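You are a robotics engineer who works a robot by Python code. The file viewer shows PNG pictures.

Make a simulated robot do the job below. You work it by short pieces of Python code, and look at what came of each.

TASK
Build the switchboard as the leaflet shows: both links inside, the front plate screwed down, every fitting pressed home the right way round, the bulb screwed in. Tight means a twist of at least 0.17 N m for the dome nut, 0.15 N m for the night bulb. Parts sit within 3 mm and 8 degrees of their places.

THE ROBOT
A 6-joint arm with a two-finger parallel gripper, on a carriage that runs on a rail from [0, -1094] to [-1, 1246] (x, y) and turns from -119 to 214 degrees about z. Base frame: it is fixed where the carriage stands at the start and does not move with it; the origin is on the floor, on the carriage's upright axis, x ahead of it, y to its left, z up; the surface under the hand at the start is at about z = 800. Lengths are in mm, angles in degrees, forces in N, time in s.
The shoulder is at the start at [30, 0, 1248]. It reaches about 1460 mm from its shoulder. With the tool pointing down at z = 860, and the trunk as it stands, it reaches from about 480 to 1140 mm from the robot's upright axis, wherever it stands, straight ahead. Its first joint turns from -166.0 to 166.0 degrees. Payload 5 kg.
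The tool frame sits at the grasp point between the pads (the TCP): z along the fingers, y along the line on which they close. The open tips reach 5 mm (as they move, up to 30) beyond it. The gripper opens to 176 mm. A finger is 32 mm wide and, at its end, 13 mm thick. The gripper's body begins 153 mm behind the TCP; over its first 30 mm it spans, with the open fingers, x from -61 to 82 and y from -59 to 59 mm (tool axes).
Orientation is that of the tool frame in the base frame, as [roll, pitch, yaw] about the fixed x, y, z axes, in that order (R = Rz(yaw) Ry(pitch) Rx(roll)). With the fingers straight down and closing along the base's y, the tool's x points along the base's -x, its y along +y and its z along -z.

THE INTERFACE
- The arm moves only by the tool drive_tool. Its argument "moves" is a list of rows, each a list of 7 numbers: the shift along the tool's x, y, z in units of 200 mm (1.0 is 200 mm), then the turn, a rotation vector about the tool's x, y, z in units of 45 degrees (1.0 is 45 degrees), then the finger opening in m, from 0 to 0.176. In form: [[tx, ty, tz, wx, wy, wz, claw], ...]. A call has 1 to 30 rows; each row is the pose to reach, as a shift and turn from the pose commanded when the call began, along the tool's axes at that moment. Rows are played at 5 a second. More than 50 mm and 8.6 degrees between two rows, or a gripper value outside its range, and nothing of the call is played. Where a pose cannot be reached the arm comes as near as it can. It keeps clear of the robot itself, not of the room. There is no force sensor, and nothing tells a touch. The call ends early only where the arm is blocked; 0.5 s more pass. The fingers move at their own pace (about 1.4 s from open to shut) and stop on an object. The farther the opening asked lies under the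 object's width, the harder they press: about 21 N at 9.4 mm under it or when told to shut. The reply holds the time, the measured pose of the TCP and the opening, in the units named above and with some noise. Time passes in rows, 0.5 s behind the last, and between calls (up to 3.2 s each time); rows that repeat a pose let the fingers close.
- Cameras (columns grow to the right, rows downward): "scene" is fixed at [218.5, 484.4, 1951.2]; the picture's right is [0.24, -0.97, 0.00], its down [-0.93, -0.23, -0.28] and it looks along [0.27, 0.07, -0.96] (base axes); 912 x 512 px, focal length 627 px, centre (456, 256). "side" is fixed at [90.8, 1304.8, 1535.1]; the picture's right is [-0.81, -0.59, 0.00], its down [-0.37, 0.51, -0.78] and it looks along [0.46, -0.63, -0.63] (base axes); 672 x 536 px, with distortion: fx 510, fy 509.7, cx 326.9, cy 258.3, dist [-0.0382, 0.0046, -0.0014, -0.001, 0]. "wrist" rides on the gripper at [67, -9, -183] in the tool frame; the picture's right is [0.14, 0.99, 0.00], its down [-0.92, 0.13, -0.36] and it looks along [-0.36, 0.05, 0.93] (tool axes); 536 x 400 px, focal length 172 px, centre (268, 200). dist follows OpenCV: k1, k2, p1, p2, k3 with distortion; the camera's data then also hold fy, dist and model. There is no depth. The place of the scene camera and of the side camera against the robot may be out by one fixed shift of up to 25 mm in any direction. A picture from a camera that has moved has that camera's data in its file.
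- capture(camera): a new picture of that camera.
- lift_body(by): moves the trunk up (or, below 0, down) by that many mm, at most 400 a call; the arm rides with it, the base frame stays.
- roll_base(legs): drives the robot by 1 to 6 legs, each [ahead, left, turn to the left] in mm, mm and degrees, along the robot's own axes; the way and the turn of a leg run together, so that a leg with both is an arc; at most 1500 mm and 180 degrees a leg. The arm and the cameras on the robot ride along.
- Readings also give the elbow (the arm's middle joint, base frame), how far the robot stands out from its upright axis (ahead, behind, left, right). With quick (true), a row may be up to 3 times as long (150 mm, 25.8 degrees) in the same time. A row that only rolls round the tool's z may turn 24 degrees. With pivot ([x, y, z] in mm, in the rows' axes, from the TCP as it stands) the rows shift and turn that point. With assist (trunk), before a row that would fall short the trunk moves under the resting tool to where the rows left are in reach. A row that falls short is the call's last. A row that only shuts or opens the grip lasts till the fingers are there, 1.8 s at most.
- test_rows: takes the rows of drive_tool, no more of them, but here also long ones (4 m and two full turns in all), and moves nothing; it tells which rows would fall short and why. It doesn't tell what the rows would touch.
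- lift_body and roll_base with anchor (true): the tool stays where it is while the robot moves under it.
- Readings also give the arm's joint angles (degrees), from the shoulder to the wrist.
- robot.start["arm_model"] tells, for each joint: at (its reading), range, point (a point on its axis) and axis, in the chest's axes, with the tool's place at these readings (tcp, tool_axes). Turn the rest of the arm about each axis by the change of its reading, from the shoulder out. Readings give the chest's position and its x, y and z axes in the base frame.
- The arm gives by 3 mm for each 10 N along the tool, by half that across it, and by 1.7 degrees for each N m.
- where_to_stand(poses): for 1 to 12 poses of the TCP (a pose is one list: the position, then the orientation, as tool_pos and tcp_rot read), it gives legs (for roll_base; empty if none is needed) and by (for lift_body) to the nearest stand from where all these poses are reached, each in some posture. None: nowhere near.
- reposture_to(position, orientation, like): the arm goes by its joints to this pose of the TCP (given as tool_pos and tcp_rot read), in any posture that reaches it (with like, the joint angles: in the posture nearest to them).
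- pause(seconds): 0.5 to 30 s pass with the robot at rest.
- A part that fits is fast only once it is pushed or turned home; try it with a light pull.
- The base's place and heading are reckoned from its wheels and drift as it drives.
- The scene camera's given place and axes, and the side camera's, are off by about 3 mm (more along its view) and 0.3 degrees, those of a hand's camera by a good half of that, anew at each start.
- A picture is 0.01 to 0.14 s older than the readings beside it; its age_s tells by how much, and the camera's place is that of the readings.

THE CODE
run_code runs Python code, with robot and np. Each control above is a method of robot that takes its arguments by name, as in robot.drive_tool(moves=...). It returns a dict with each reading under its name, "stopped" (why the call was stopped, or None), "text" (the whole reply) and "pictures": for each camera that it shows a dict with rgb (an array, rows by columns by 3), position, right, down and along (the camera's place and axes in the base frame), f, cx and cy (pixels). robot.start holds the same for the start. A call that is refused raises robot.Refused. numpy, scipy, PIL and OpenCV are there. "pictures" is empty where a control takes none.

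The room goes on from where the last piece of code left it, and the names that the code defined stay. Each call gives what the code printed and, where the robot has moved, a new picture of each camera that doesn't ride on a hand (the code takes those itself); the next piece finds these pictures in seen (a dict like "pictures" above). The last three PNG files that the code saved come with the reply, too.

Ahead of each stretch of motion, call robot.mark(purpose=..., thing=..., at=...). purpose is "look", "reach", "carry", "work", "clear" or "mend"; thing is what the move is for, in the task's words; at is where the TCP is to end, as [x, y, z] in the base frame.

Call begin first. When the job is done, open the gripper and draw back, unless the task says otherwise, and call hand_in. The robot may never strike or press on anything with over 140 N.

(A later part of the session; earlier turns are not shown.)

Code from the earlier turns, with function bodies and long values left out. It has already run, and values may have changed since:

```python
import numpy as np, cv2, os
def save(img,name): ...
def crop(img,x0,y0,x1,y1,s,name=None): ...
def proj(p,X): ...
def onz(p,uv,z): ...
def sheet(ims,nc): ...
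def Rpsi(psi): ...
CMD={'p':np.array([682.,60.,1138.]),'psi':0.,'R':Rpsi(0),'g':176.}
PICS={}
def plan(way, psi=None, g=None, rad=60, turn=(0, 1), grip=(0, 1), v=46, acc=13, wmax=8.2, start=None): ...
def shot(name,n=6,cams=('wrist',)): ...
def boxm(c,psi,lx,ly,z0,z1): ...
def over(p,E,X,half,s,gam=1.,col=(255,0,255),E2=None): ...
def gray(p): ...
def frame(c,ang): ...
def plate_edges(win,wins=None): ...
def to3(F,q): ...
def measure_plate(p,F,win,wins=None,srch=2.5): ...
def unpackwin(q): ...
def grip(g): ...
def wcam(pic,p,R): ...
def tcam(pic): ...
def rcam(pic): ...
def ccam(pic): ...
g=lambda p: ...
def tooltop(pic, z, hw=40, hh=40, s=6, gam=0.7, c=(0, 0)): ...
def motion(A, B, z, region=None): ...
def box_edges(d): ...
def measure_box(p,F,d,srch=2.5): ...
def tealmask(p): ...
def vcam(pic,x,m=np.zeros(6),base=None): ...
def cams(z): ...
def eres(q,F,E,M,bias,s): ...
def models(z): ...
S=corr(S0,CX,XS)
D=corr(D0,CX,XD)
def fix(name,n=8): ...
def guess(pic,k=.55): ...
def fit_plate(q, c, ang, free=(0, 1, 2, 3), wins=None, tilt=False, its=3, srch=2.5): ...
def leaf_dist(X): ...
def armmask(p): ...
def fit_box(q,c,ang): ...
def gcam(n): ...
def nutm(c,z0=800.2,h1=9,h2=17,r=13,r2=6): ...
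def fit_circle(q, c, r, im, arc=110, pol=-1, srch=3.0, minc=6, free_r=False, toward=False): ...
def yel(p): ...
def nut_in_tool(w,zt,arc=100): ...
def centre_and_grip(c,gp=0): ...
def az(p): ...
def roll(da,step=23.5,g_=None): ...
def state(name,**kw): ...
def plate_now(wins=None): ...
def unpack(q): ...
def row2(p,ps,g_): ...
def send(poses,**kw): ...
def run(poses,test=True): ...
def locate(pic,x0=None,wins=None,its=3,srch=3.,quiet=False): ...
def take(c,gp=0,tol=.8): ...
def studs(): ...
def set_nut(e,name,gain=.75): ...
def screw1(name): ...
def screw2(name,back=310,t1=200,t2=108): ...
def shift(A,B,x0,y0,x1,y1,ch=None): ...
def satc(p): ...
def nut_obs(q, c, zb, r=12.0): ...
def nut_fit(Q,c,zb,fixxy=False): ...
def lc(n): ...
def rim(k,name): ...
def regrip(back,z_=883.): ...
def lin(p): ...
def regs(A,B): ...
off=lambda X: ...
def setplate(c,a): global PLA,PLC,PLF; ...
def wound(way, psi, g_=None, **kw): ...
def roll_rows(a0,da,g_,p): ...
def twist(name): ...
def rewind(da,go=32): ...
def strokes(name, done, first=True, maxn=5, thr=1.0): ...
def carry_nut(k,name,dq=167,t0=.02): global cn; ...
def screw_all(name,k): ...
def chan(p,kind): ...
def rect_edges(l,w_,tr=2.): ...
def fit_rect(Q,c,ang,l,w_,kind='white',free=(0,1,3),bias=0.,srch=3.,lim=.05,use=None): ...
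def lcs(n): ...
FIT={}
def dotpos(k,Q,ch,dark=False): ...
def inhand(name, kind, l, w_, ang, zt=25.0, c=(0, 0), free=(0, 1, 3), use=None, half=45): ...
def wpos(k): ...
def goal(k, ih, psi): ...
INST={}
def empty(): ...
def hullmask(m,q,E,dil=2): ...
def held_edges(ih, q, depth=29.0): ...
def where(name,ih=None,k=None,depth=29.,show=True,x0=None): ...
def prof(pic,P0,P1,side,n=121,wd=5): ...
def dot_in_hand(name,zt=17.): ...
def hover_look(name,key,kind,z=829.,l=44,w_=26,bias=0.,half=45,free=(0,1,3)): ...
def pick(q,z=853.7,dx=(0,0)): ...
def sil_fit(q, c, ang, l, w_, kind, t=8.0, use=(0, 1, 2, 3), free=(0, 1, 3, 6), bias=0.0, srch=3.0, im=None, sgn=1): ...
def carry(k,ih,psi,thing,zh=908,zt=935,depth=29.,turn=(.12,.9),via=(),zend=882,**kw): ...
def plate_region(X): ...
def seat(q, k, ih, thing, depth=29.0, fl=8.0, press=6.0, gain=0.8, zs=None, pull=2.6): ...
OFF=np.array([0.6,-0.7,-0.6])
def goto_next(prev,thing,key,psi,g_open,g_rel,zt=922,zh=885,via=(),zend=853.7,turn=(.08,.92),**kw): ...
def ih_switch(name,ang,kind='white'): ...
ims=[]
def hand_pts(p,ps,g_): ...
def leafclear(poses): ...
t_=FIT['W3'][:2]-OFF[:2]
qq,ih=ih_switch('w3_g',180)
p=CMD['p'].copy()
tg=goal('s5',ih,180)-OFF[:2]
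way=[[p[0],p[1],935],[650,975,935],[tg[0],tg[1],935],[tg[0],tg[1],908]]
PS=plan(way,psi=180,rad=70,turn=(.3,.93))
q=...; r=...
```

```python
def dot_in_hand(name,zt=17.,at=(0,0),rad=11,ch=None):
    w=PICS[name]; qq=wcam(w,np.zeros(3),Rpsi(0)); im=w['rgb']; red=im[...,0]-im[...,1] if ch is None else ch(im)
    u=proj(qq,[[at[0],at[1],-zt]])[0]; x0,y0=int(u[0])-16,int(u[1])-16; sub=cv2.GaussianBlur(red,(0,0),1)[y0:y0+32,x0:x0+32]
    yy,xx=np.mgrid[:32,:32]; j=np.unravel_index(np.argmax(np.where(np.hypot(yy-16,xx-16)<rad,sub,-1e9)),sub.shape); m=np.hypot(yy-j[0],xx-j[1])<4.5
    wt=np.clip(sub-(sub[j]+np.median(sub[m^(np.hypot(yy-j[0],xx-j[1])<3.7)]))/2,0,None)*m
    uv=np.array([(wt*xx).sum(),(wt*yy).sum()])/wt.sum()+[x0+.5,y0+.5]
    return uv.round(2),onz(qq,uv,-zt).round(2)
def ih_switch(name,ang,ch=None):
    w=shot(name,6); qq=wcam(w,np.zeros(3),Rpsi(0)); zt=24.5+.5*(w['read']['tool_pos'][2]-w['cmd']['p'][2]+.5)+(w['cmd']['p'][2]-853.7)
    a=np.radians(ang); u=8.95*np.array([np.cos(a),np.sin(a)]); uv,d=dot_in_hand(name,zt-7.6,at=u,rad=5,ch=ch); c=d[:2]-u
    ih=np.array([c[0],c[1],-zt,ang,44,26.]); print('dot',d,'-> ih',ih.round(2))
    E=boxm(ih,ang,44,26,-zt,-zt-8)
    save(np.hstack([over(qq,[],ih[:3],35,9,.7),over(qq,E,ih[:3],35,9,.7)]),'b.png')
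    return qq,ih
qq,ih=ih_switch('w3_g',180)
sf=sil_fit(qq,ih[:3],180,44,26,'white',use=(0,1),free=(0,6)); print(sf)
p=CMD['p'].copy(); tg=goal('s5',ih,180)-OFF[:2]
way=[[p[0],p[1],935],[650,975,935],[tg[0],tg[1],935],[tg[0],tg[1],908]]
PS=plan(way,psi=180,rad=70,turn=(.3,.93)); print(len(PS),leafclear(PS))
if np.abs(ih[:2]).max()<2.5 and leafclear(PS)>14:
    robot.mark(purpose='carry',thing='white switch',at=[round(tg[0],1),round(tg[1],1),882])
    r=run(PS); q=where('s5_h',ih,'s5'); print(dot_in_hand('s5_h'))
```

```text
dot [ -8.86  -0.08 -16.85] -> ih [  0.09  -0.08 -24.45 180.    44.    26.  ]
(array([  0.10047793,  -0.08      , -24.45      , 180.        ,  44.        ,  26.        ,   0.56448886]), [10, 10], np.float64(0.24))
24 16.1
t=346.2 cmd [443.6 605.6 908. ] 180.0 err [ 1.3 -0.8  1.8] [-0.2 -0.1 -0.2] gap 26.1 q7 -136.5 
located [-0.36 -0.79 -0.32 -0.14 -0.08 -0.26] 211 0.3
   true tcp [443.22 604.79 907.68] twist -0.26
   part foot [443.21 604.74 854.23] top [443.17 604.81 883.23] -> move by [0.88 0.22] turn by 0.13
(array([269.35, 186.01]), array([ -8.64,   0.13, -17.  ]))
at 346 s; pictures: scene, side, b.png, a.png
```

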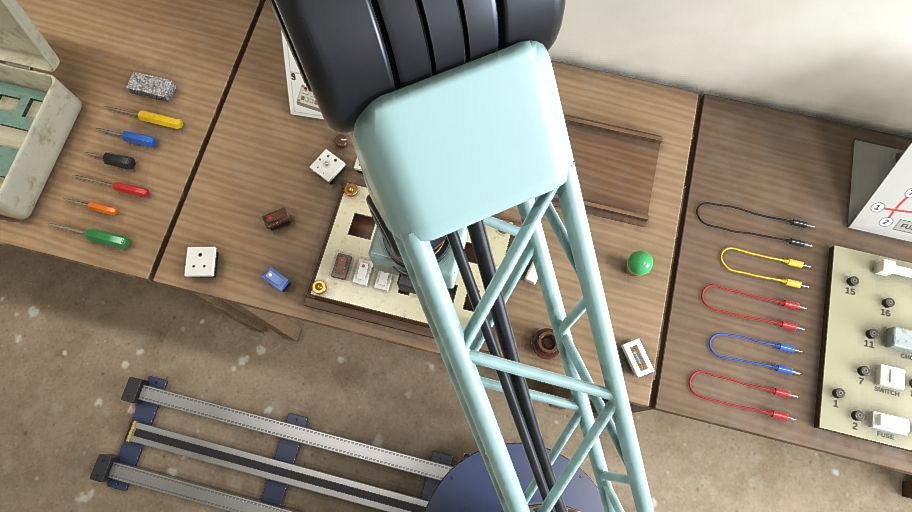

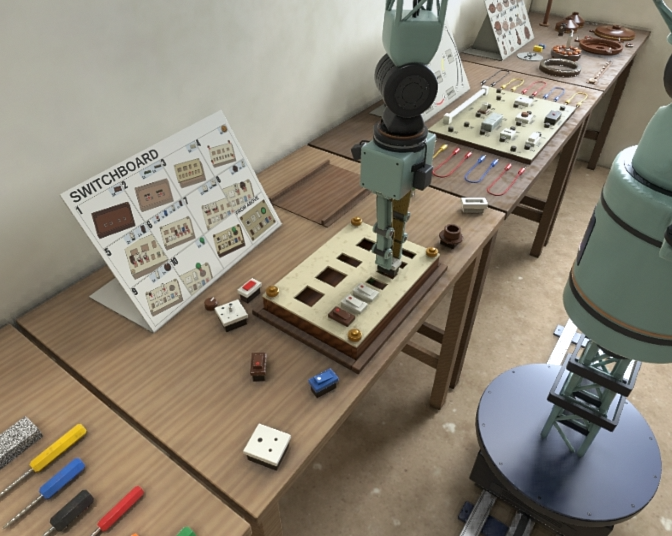

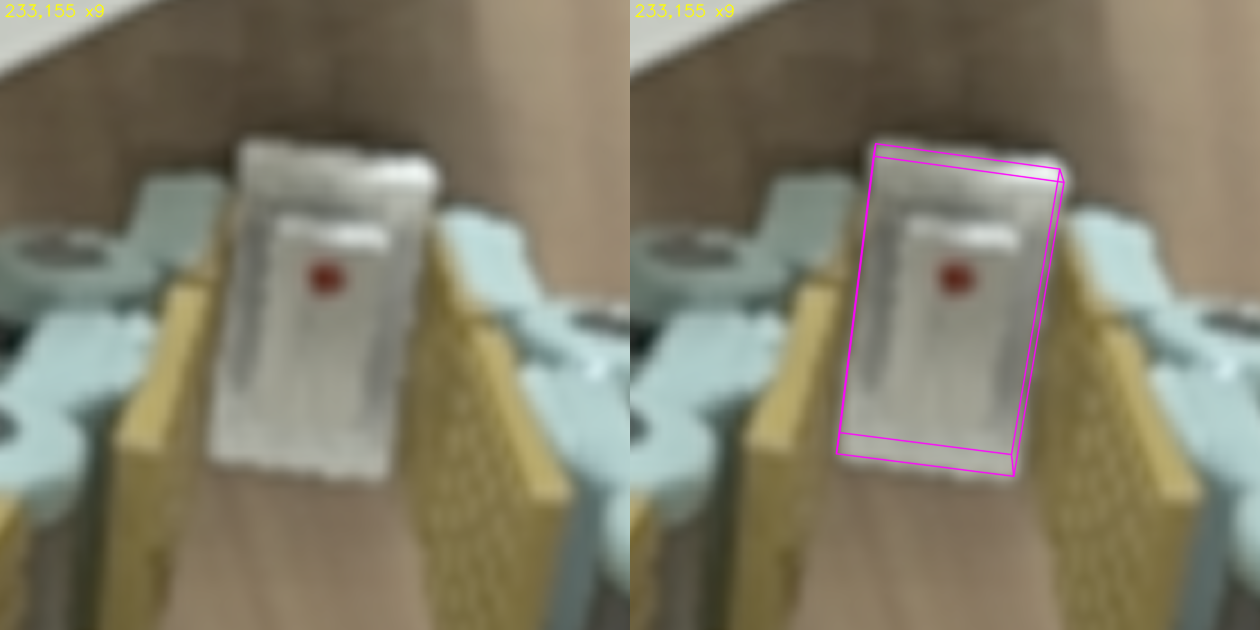

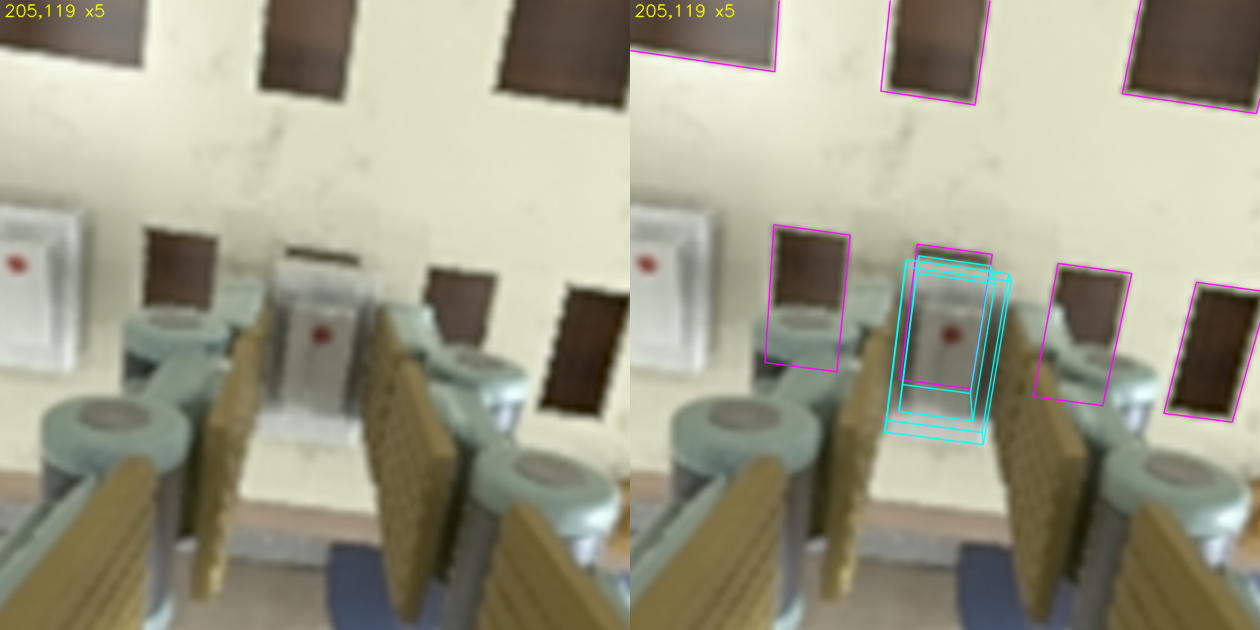

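```python
q['err']=q['err']+[.15,0]
q=seat(q,'s5',ih,'white switch'); print([dot_in_hand(n_) for n_ in('s5_p','s5_t') if n_ in PICS])
```

```text
t=347.2 cmd [444.4 605.8 896.6] 180.0 err [ 1.2  0.2 -0. ] [-0.1 -0.2 -0.3] gap 26.1 q7 -133.4 
t=348.4 cmd [444.4 605.8 876.1] 180.0 err [ 0.6 -0.1  5.8] [ 0.1 -0.  -0.2] gap 26.1 q7 -131.5 
located [-0.44 -0.54  5.92  0.09 -0.02 -0.29] 234 0.3
   true tcp [443.97 605.23 882.03] twist -0.29
   part foot [443.9  605.39 828.58] top [443.89 605.34 857.58] -> move by [ 0.19 -0.42] turn by 0.15
t=349.0 cmd [444.4 605.8 885.1] 180.0 err [ 0.6 -0.1 -3.1] [ 0.1 -0.  -0.2] gap 26.1 q7 -131.6 
located [-0.44 -0.55 -3.05  0.1  -0.03 -0.28] 234 0.3
   true tcp [443.96 605.21 882.04] twist -0.28
   part foot [443.9  605.39 828.59] top [443.89 605.34 857.59] -> move by [ 0.19 -0.43] turn by 0.15
pull: hand moved (array([-0.01,  0.04,  0.05, -0.01, -0.03, -0.  ]), 111, np.float64(0.44))
[(array([269.38, 185.98]), array([ -8.68,   0.15, -17.  ])), (array([269.42, 186.  ]), array([ -8.66,   0.2 , -17.  ]))]
at 349 s; pictures: scene, side, a.png
```

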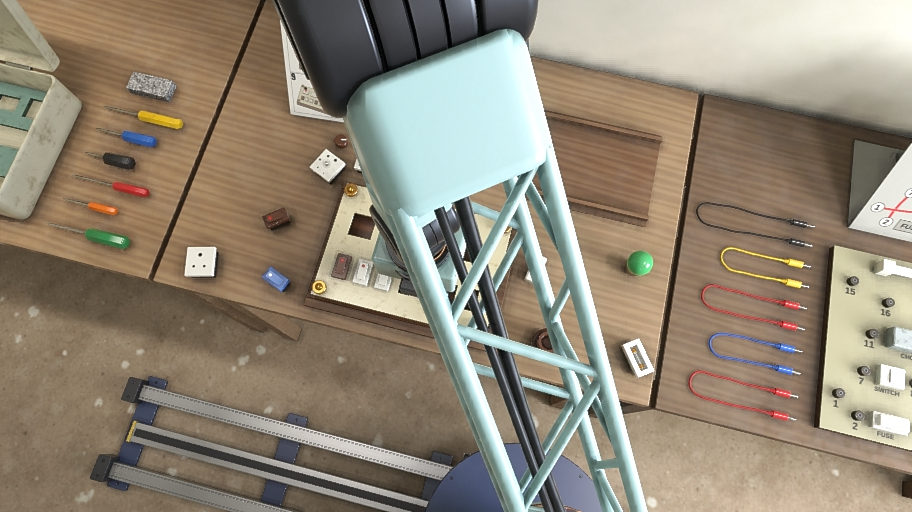

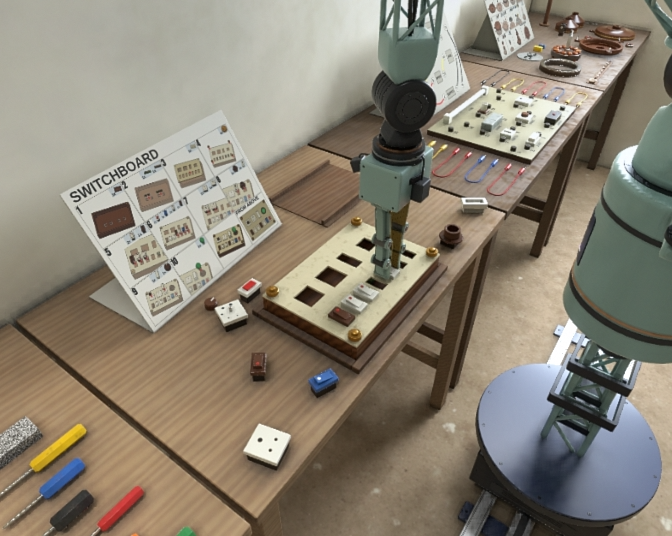

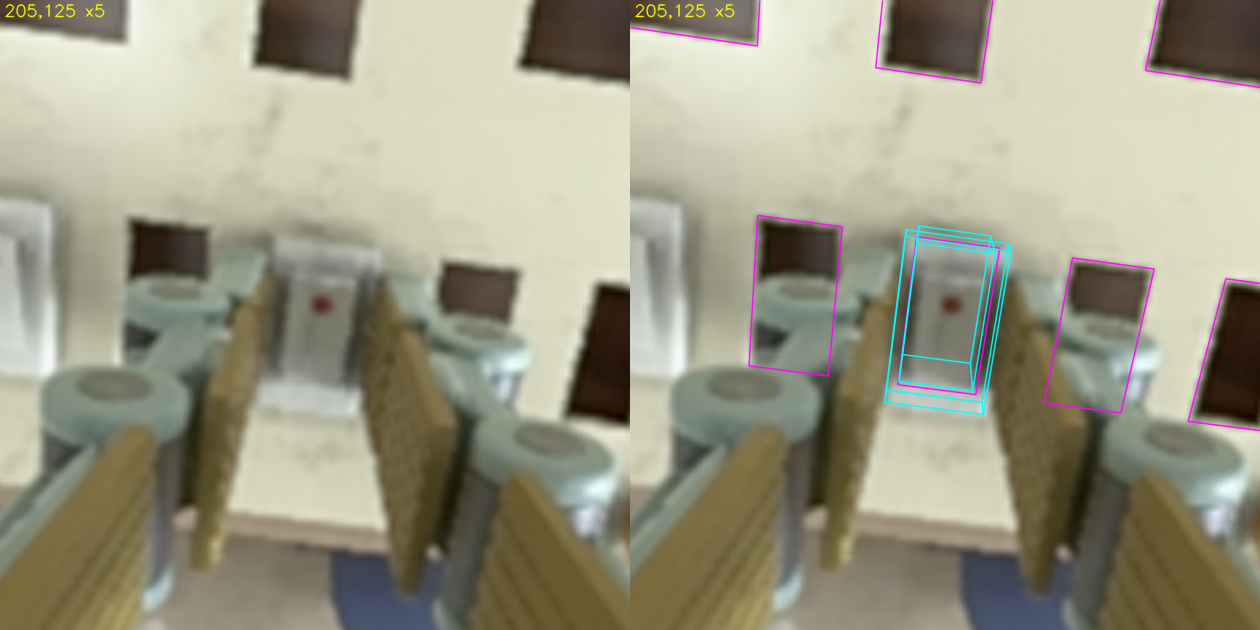

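```python
INST['s5']=(44,26,16)
OFF=np.array([0.6,-0.7,-0.4])
r=goto_next('white switch','indicator','IND',91,38,38,zt=925)
q,xx=hover_look('ind_h','IND','white',l=44.4,w_=26.2,bias=.4)
save(crop(g(PICS['ind_h'])['rgb'] if isinstance(g(PICS['ind_h']),dict) else g(PICS['ind_h']),130,60,410,280,4),'b.png')
```

```text
t=349.9 cmd [444.4 605.8 885.1] 180.0 err [0.6 0.2 0. ] [-0.   0.  -0.2] gap 37.9 q7 -131.5 
t=353.8 cmd [657.8 786.2 885. ] 91.0 err [ 2.7 -0.9  0. ] [-0.2  0.2 -0.1] gap 37.9 q7 -52.1 
IND wrist fit [659.51 785.58 829.    91.69  44.4   26.2 ] 49 0.7  rel. to tcp [-0.1   0.24] dpsi 0.75
at 354 s; pictures: scene, side, a.png, b.png
```

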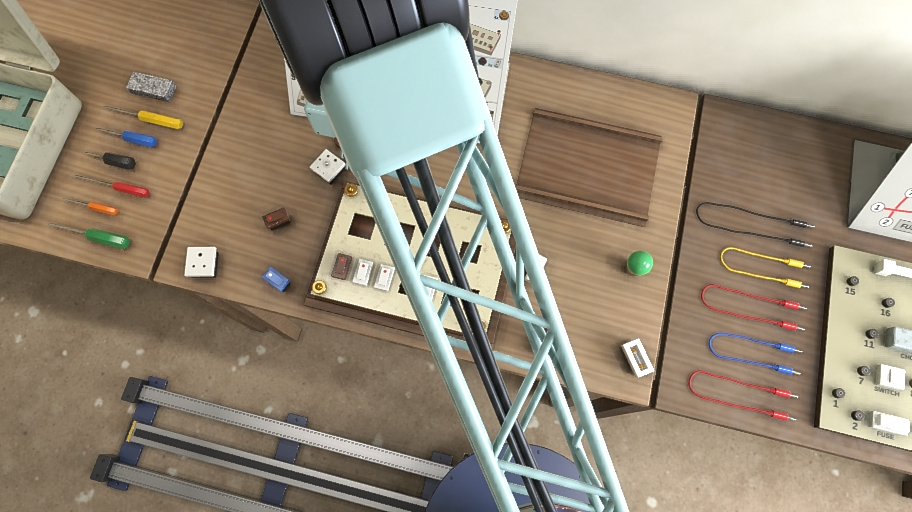

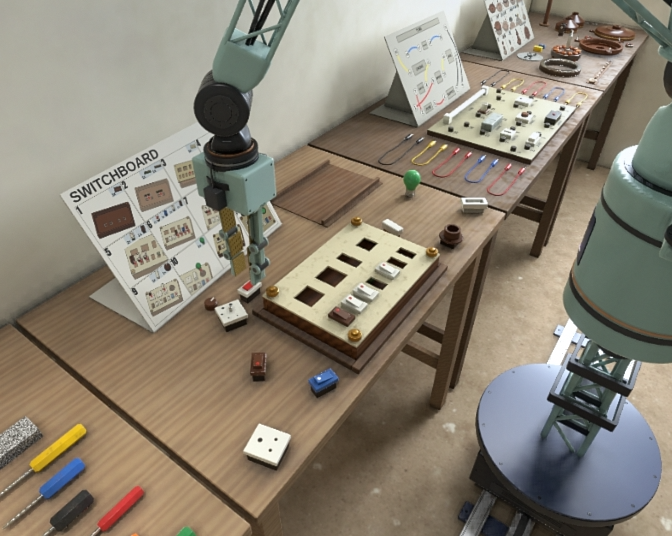

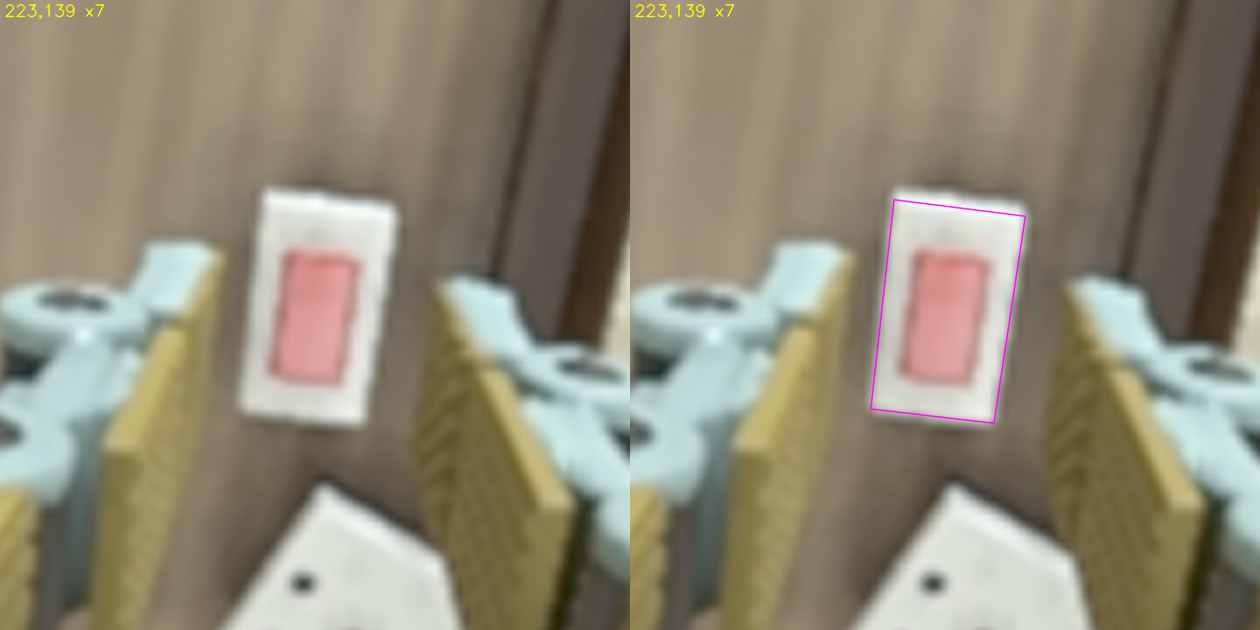

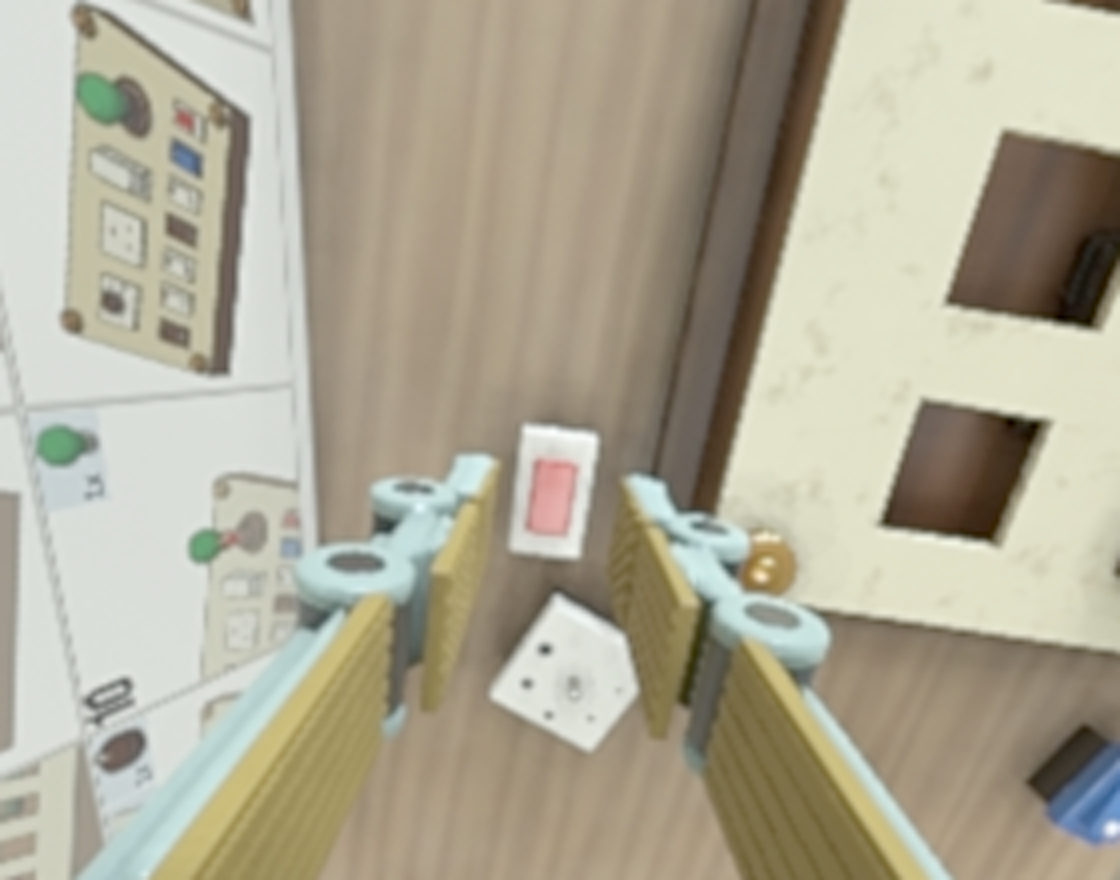

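```python
r=pick(q)
w=shot('ind_g',6); qq=wcam(w,np.zeros(3),Rpsi(0)); zt=24.5+.5*(w['read']['tool_pos'][2]-w['cmd']['p'][2]+.5)
sf=sil_fit(qq,[0,0,-zt],0,44,26,'white',use=(0,1),free=(0,6)); print(sf)
im=w['rgb']; red=im[...,0]-im[...,1]
lens=sil_fit(qq,[0,0,-zt+3],0,26,14,'white',t=3,free=(0,1,3,4,5),im=red*2); print(lens)
ih=np.array([sf[0][0],0,-zt,0,44,26.])
E=boxm(ih,0,44,26,-zt,-zt-8)+boxm(lens[0],lens[0][3],lens[0][4],lens[0][5],-zt+3,-zt+3)
save(np.hstack([over(qq,[],ih[:3],35,9,.7),over(qq,E,ih[:3],35,9,.7)]),'b.png')
if abs(r['finger_gap']-26.2)<1 and abs(ih[0])<2 and abs(lens[0][0]-ih[0])<1:
    q=carry('s7',ih,0,'indicator')
```

```text
t=355.1 cmd [657.7 786.4 853.7] 91.7 err [-0.2 -0.6  0.6] [-0.3   0.09 -0.25] gap 37.9 q7 -52.5 
t=355.8 cmd [657.7 786.4 853.7] 91.7 err [-0.3 -0.7  0.7] [-0.3   0.09 -0.25] gap 26.0 q7 -52.5 
(array([ -1.06641705,   0.        , -25.1       ,   0.        ,  44.        ,  26.        ,   0.6621603 ]), [10, 10], np.float64(0.21))
(array([ -0.93008012,   0.33008525, -22.1       ,   0.03364387,  27.24904543,  15.48117697,   0.        ]), [5, 5, 11, 11], np.float64(0.15))
t=359.9 cmd [444.4 525.7 908. ] 0.0 err [-0.8  0.5  0.7] [ 0.1  0.1 -0.2] gap 26.0 q7 33.0 
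located [-0.44 -0.31 -0.7  -0.03  0.06 -0.41] 131 0.32
   true tcp [443.93 525.35 907.3 ] twist -0.41
   part foot [442.8  525.33 853.21] top [442.83 525.35 882.21] -> move by [ 1.1  -0.37] turn by 0.28
at 360 s; pictures: scene, side, b.png, a.png
```

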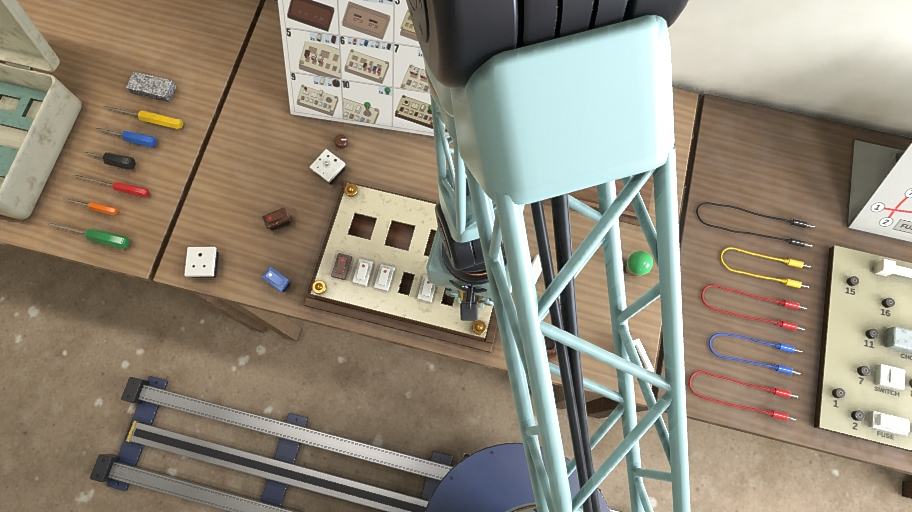

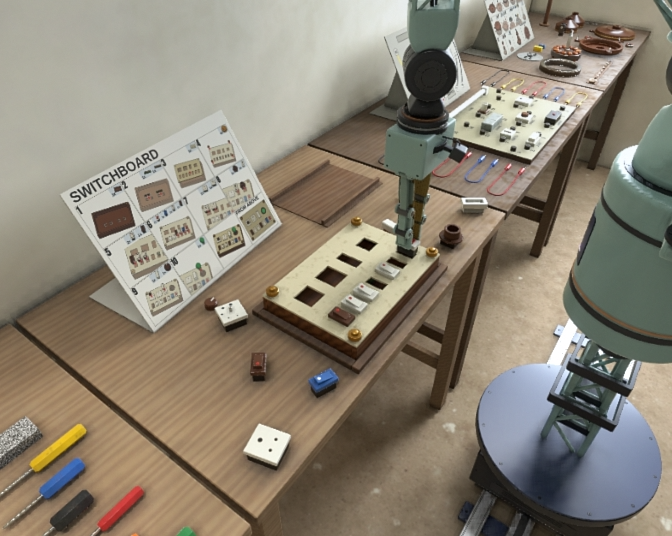

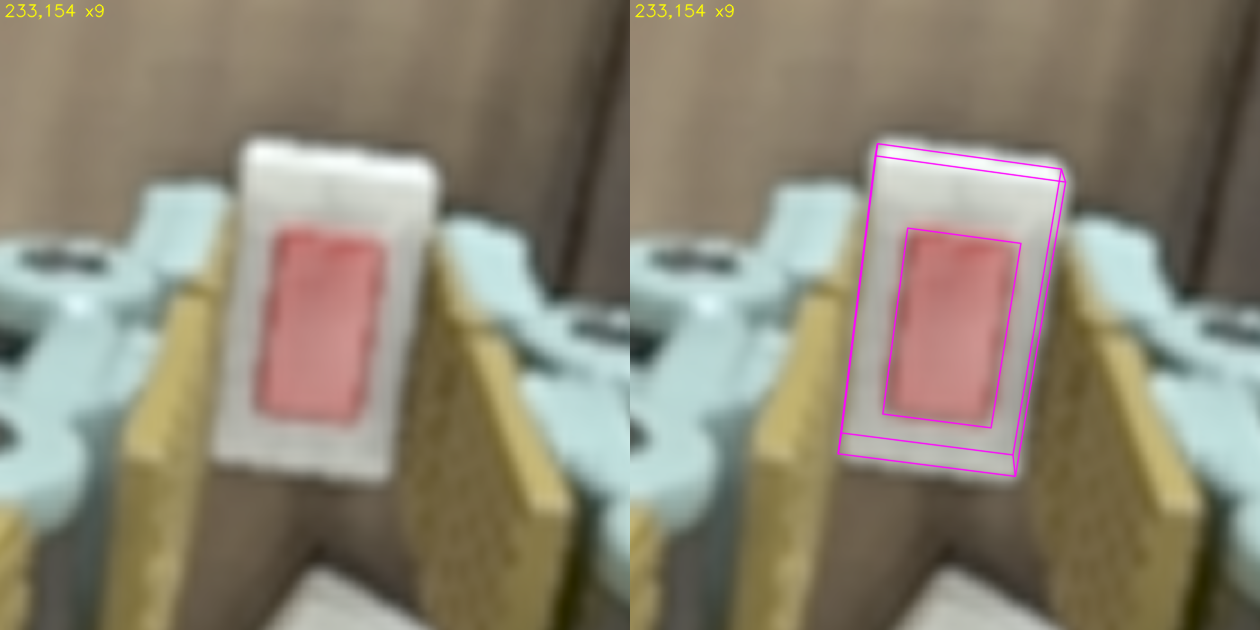

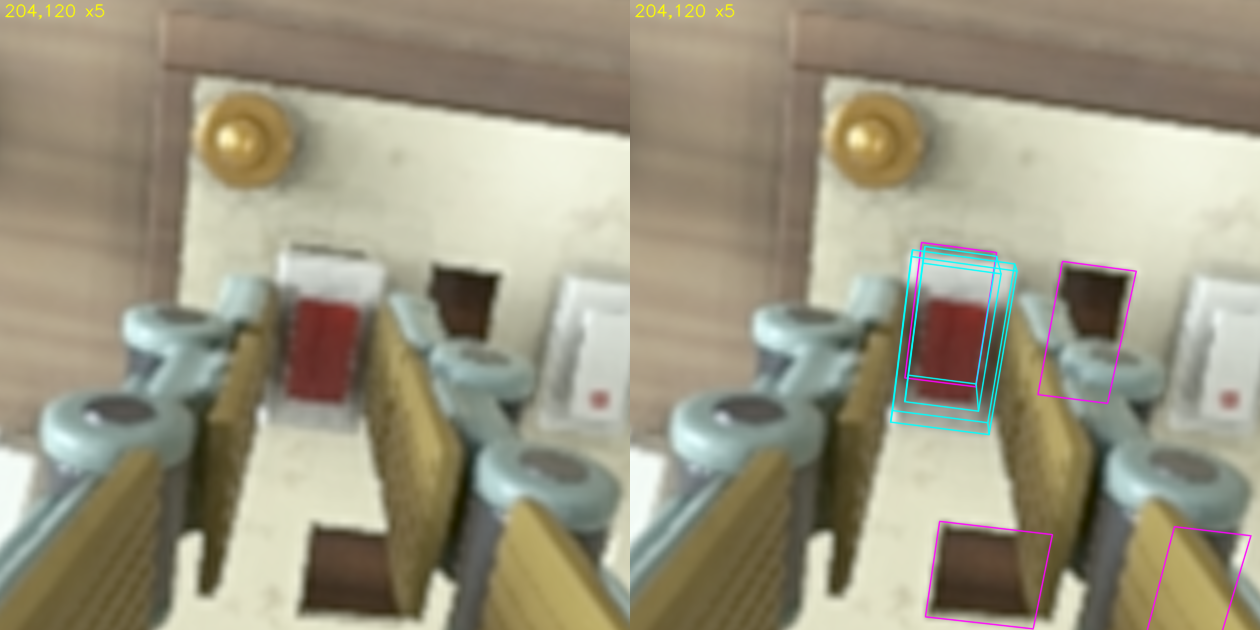

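```python
q=seat(q,'s7',ih,'indicator',gain=.85)
ims=[]
for nm in('s7_h','s7_p'):
    qq=lcs(nm); ims.append(over(qq,[],[406,375,822],28,11,.6))
save(np.hstack(ims),'b.png')
```

```text
t=360.9 cmd [445.3 525.3 897.3] 0.0 err [0.5 0.3 0.2] [ 0.2  0.1 -0.2] gap 26.0 q7 33.9 
t=362.2 cmd [445.3 525.3 876.8] 0.0 err [0.3 1.2 5.5] [ 0.  -0.  -0.1] gap 26.0 q7 30.2 
located [ 0.25 -0.33  5.14 -0.12 -0.06 -0.22] 138 0.34
   true tcp [445.56 525.02 881.98] twist -0.22
   part foot [444.55 524.9  827.88] top [444.52 524.97 856.88] -> move by [-0.64  0.06] turn by 0.09
t=362.8 cmd [445.3 525.3 885.1] 0.0 err [ 0.4  1.3 -2.7] [-0.1 -0.1 -0.2] gap 26.0 q7 29.9 
located [ 0.26 -0.26 -3.12 -0.19 -0.05 -0.24] 137 0.37
   true tcp [445.57 525.09 882.01] twist -0.24
   part foot [444.55 524.91 827.91] top [444.52 525.01 856.91] -> move by [-0.64  0.05] turn by 0.11
pull: hand moved (array([ 0.08,  0.06,  0.05, -0.07,  0.07, -0.02]), 57, np.float64(0.57))
at 363 s; pictures: scene, side, a.png, b.png
```

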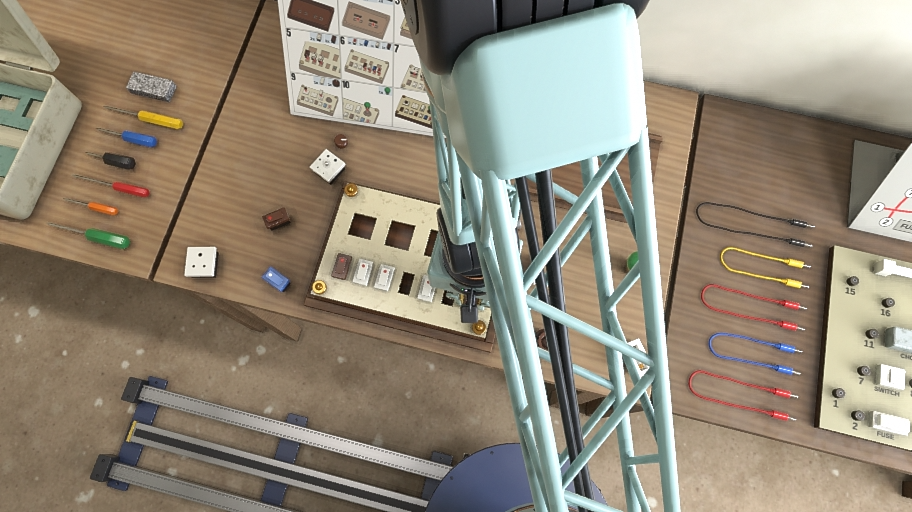

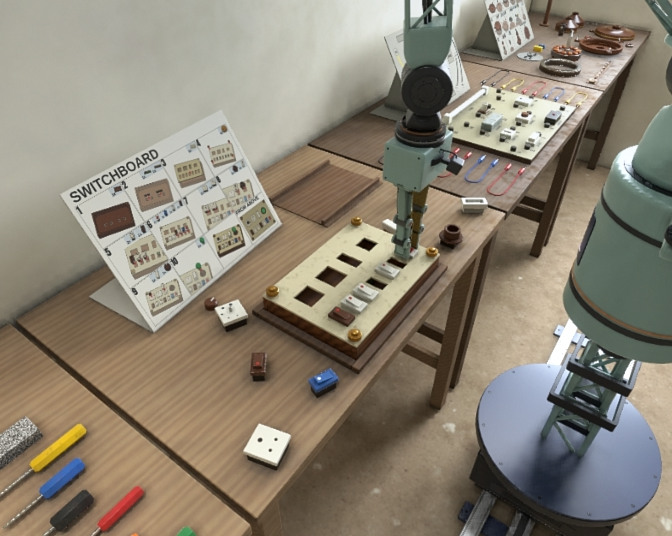

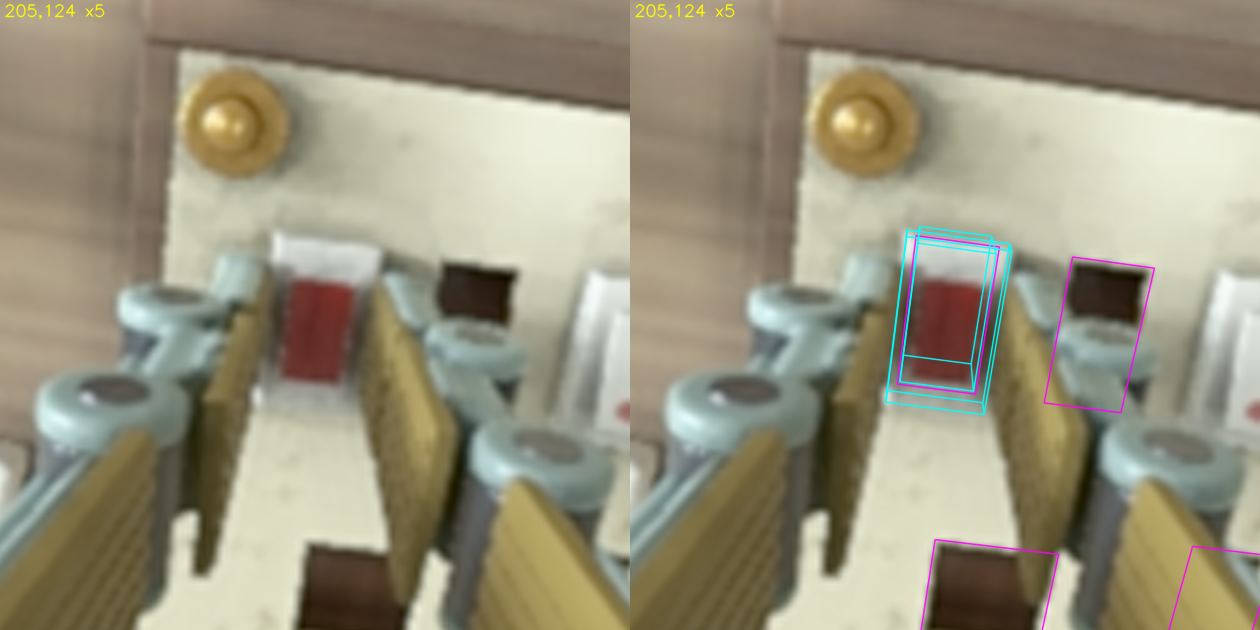

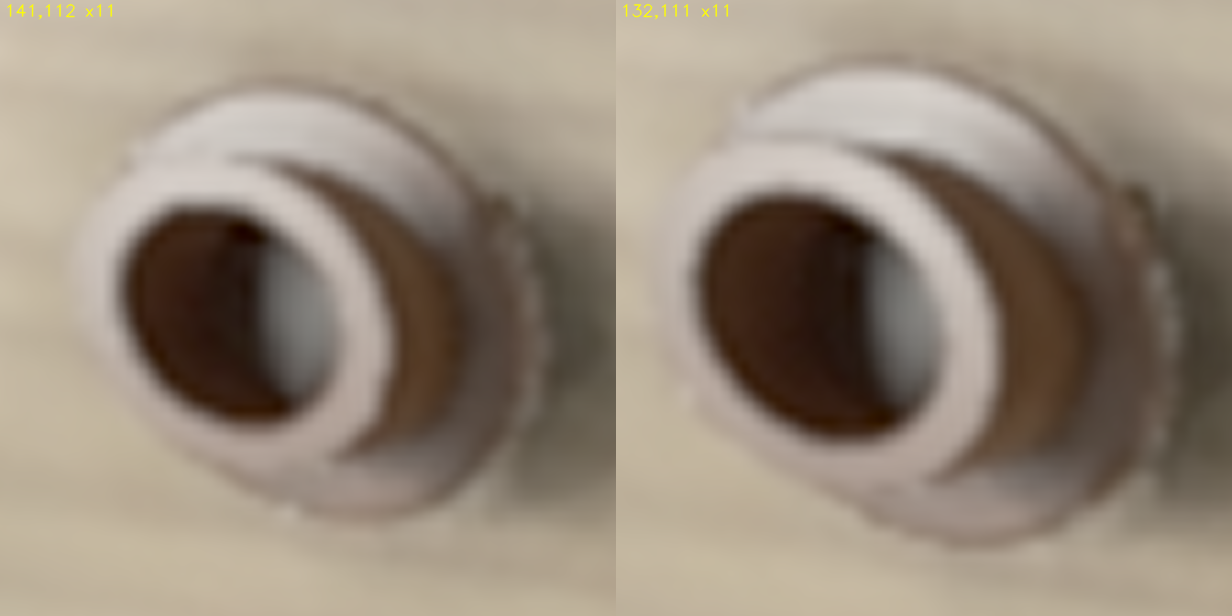

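```python
INST['s7']=(44,26,12)
OFF=np.array([0.4,-0.6,-0.4])
r=goto_next('indicator','brown switch','Br1',40,57,38,zt=925)
def hover_dot(name,key,ch=None):
    # centre from the dot, heading from the outline
    w=PICS[name]; x=guess(w); x[:3]+=OFF*.5; q=vcam(w,x); return q
q,xx=hover_look('br1_h','Br1','brown',l=44.,w_=26.,bias=0)
zt=q['tp'][2]-829; a=np.radians(xx[3]-CMD['psi']); u=8.95*np.array([np.cos(a),np.sin(a)]); uv,d=dot_in_hand('br1_h',zt-7.6,at=u,rad=6); c=d[:2]-u
a=np.radians(CMD['psi']); print('by the dot',c.round(2),'world',(np.array([[np.cos(a),-np.sin(a)],[np.sin(a),np.cos(a)]])@c).round(2))
```

```text
t=363.6 cmd [445.3 525.3 885.1] 0.0 err [ 0.5  0.2 -0.4] [-0.1 -0.1 -0.2] gap 38.1 q7 29.6 
t=366.7 cmd [511.3 921.8 885. ] 40.0 err [ 0.3 -0.3  0.2] [-0.27  0.17 -0.5 ] gap 57.1 q7 13.4 
Br1 wrist fit [508.79 918.06 829.   135.29  44.    26.  ] 34 0.62  rel. to tcp [-2.89 -3.27] dpsi 5.56
by the dot [1.88 0.2 ] world [1.32 1.36]
at 367 s; pictures: scene, side, a.png
```

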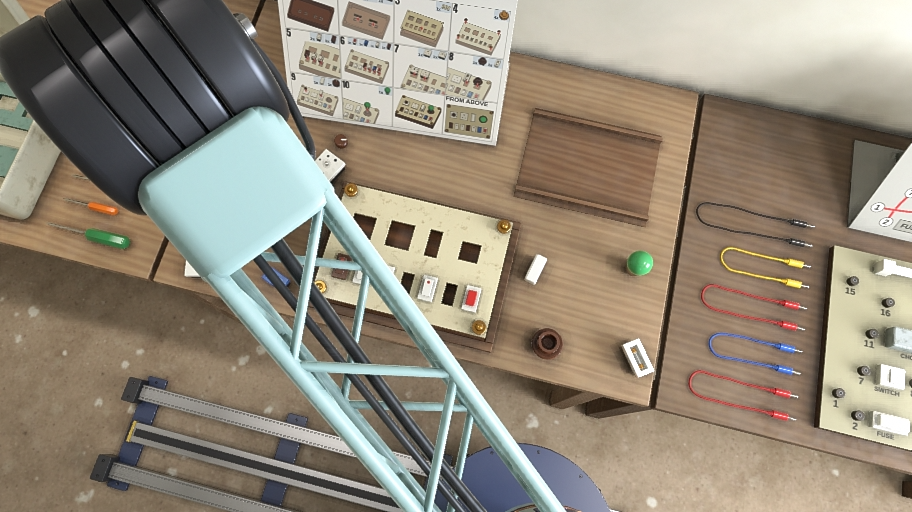

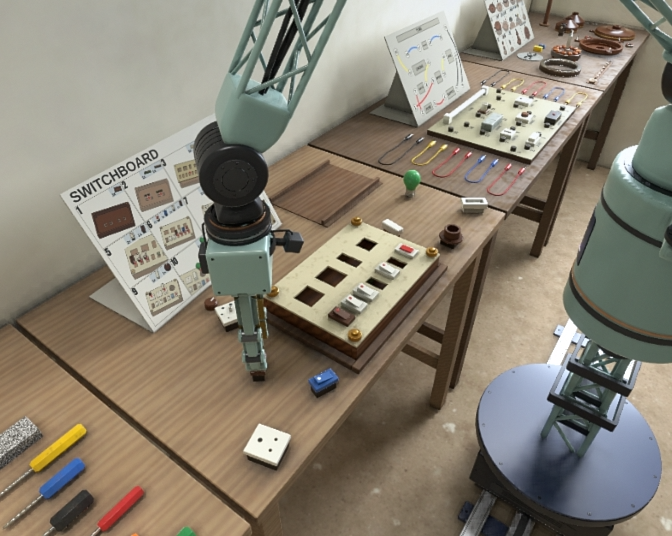

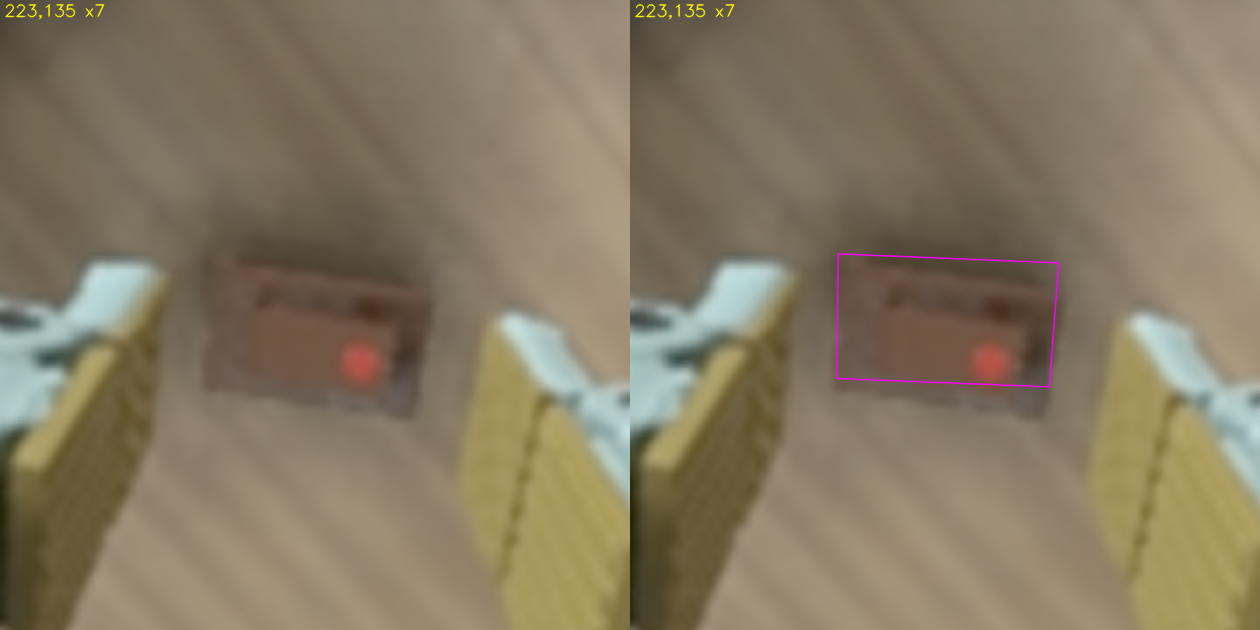

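```python
sf=sil_fit(q,np.r_[q['tp'][:2]+[1.3,1.4],829],130,44,26,'brown',im=-PICS['br1_h']['rgb'][...,1]*2,use=(0,1,2,3),free=(3,6),srch=2); print(sf)
q['d']=np.array([1.3,1.35]); q['da']=float(np.clip(sf[0][3]-40+.3,-1.5,1.5))
r=pick(q)
qq,ih=ih_switch('br1_g',90)
if abs(r['finger_gap']-44.6)<1.2 and np.abs(ih[:2]).max()<2.5:
    q=carry('s4',ih,-90,'brown switch'); print(dot_in_hand('s4_h'))
```

```text
(array([512.98377887, 922.72871815, 829.        , 127.56143518,  44.        ,  26.        ,  -0.69433966]), [9, 9, 17, 15], np.float64(1.97))
t=368.2 cmd [512.6 923.1 853.7] 41.5 err [ 0.4 -0.2 -1.4] [-0.08 -0.21 -0.1 ] gap 57.1 q7 12.2 
t=369.2 cmd [512.6 923.1 853.7] 41.5 err [ 0.4 -0.3 -1.6] [-0.08 -0.21 -0.1 ] gap 45.0 q7 12.1 
dot [ -1.99   8.99 -16.35] -> ih [ -1.99   0.04 -23.95  90.    44.    26.  ]
t=374.3 cmd [443.7 643.6 908. ] -90.0 err [ 0.6 -0.9  0. ] [-0.  -0.1 -0.1] gap 45.0 q7 132.2 
located [ 1.13 -2.63 -0.01 -0.24  0.1  -0.14] 149 0.28
   true tcp [444.88 640.94 907.99] twist -0.14
   part foot [444.83 642.71 855.03] top [444.88 642.83 884.03] -> move by [-0.64  2.26] turn by 0.01
(array([275.76, 192.64]), array([ -1.38,   9.06, -17.  ]))
at 374 s; pictures: scene, side, b.png, a.png
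```

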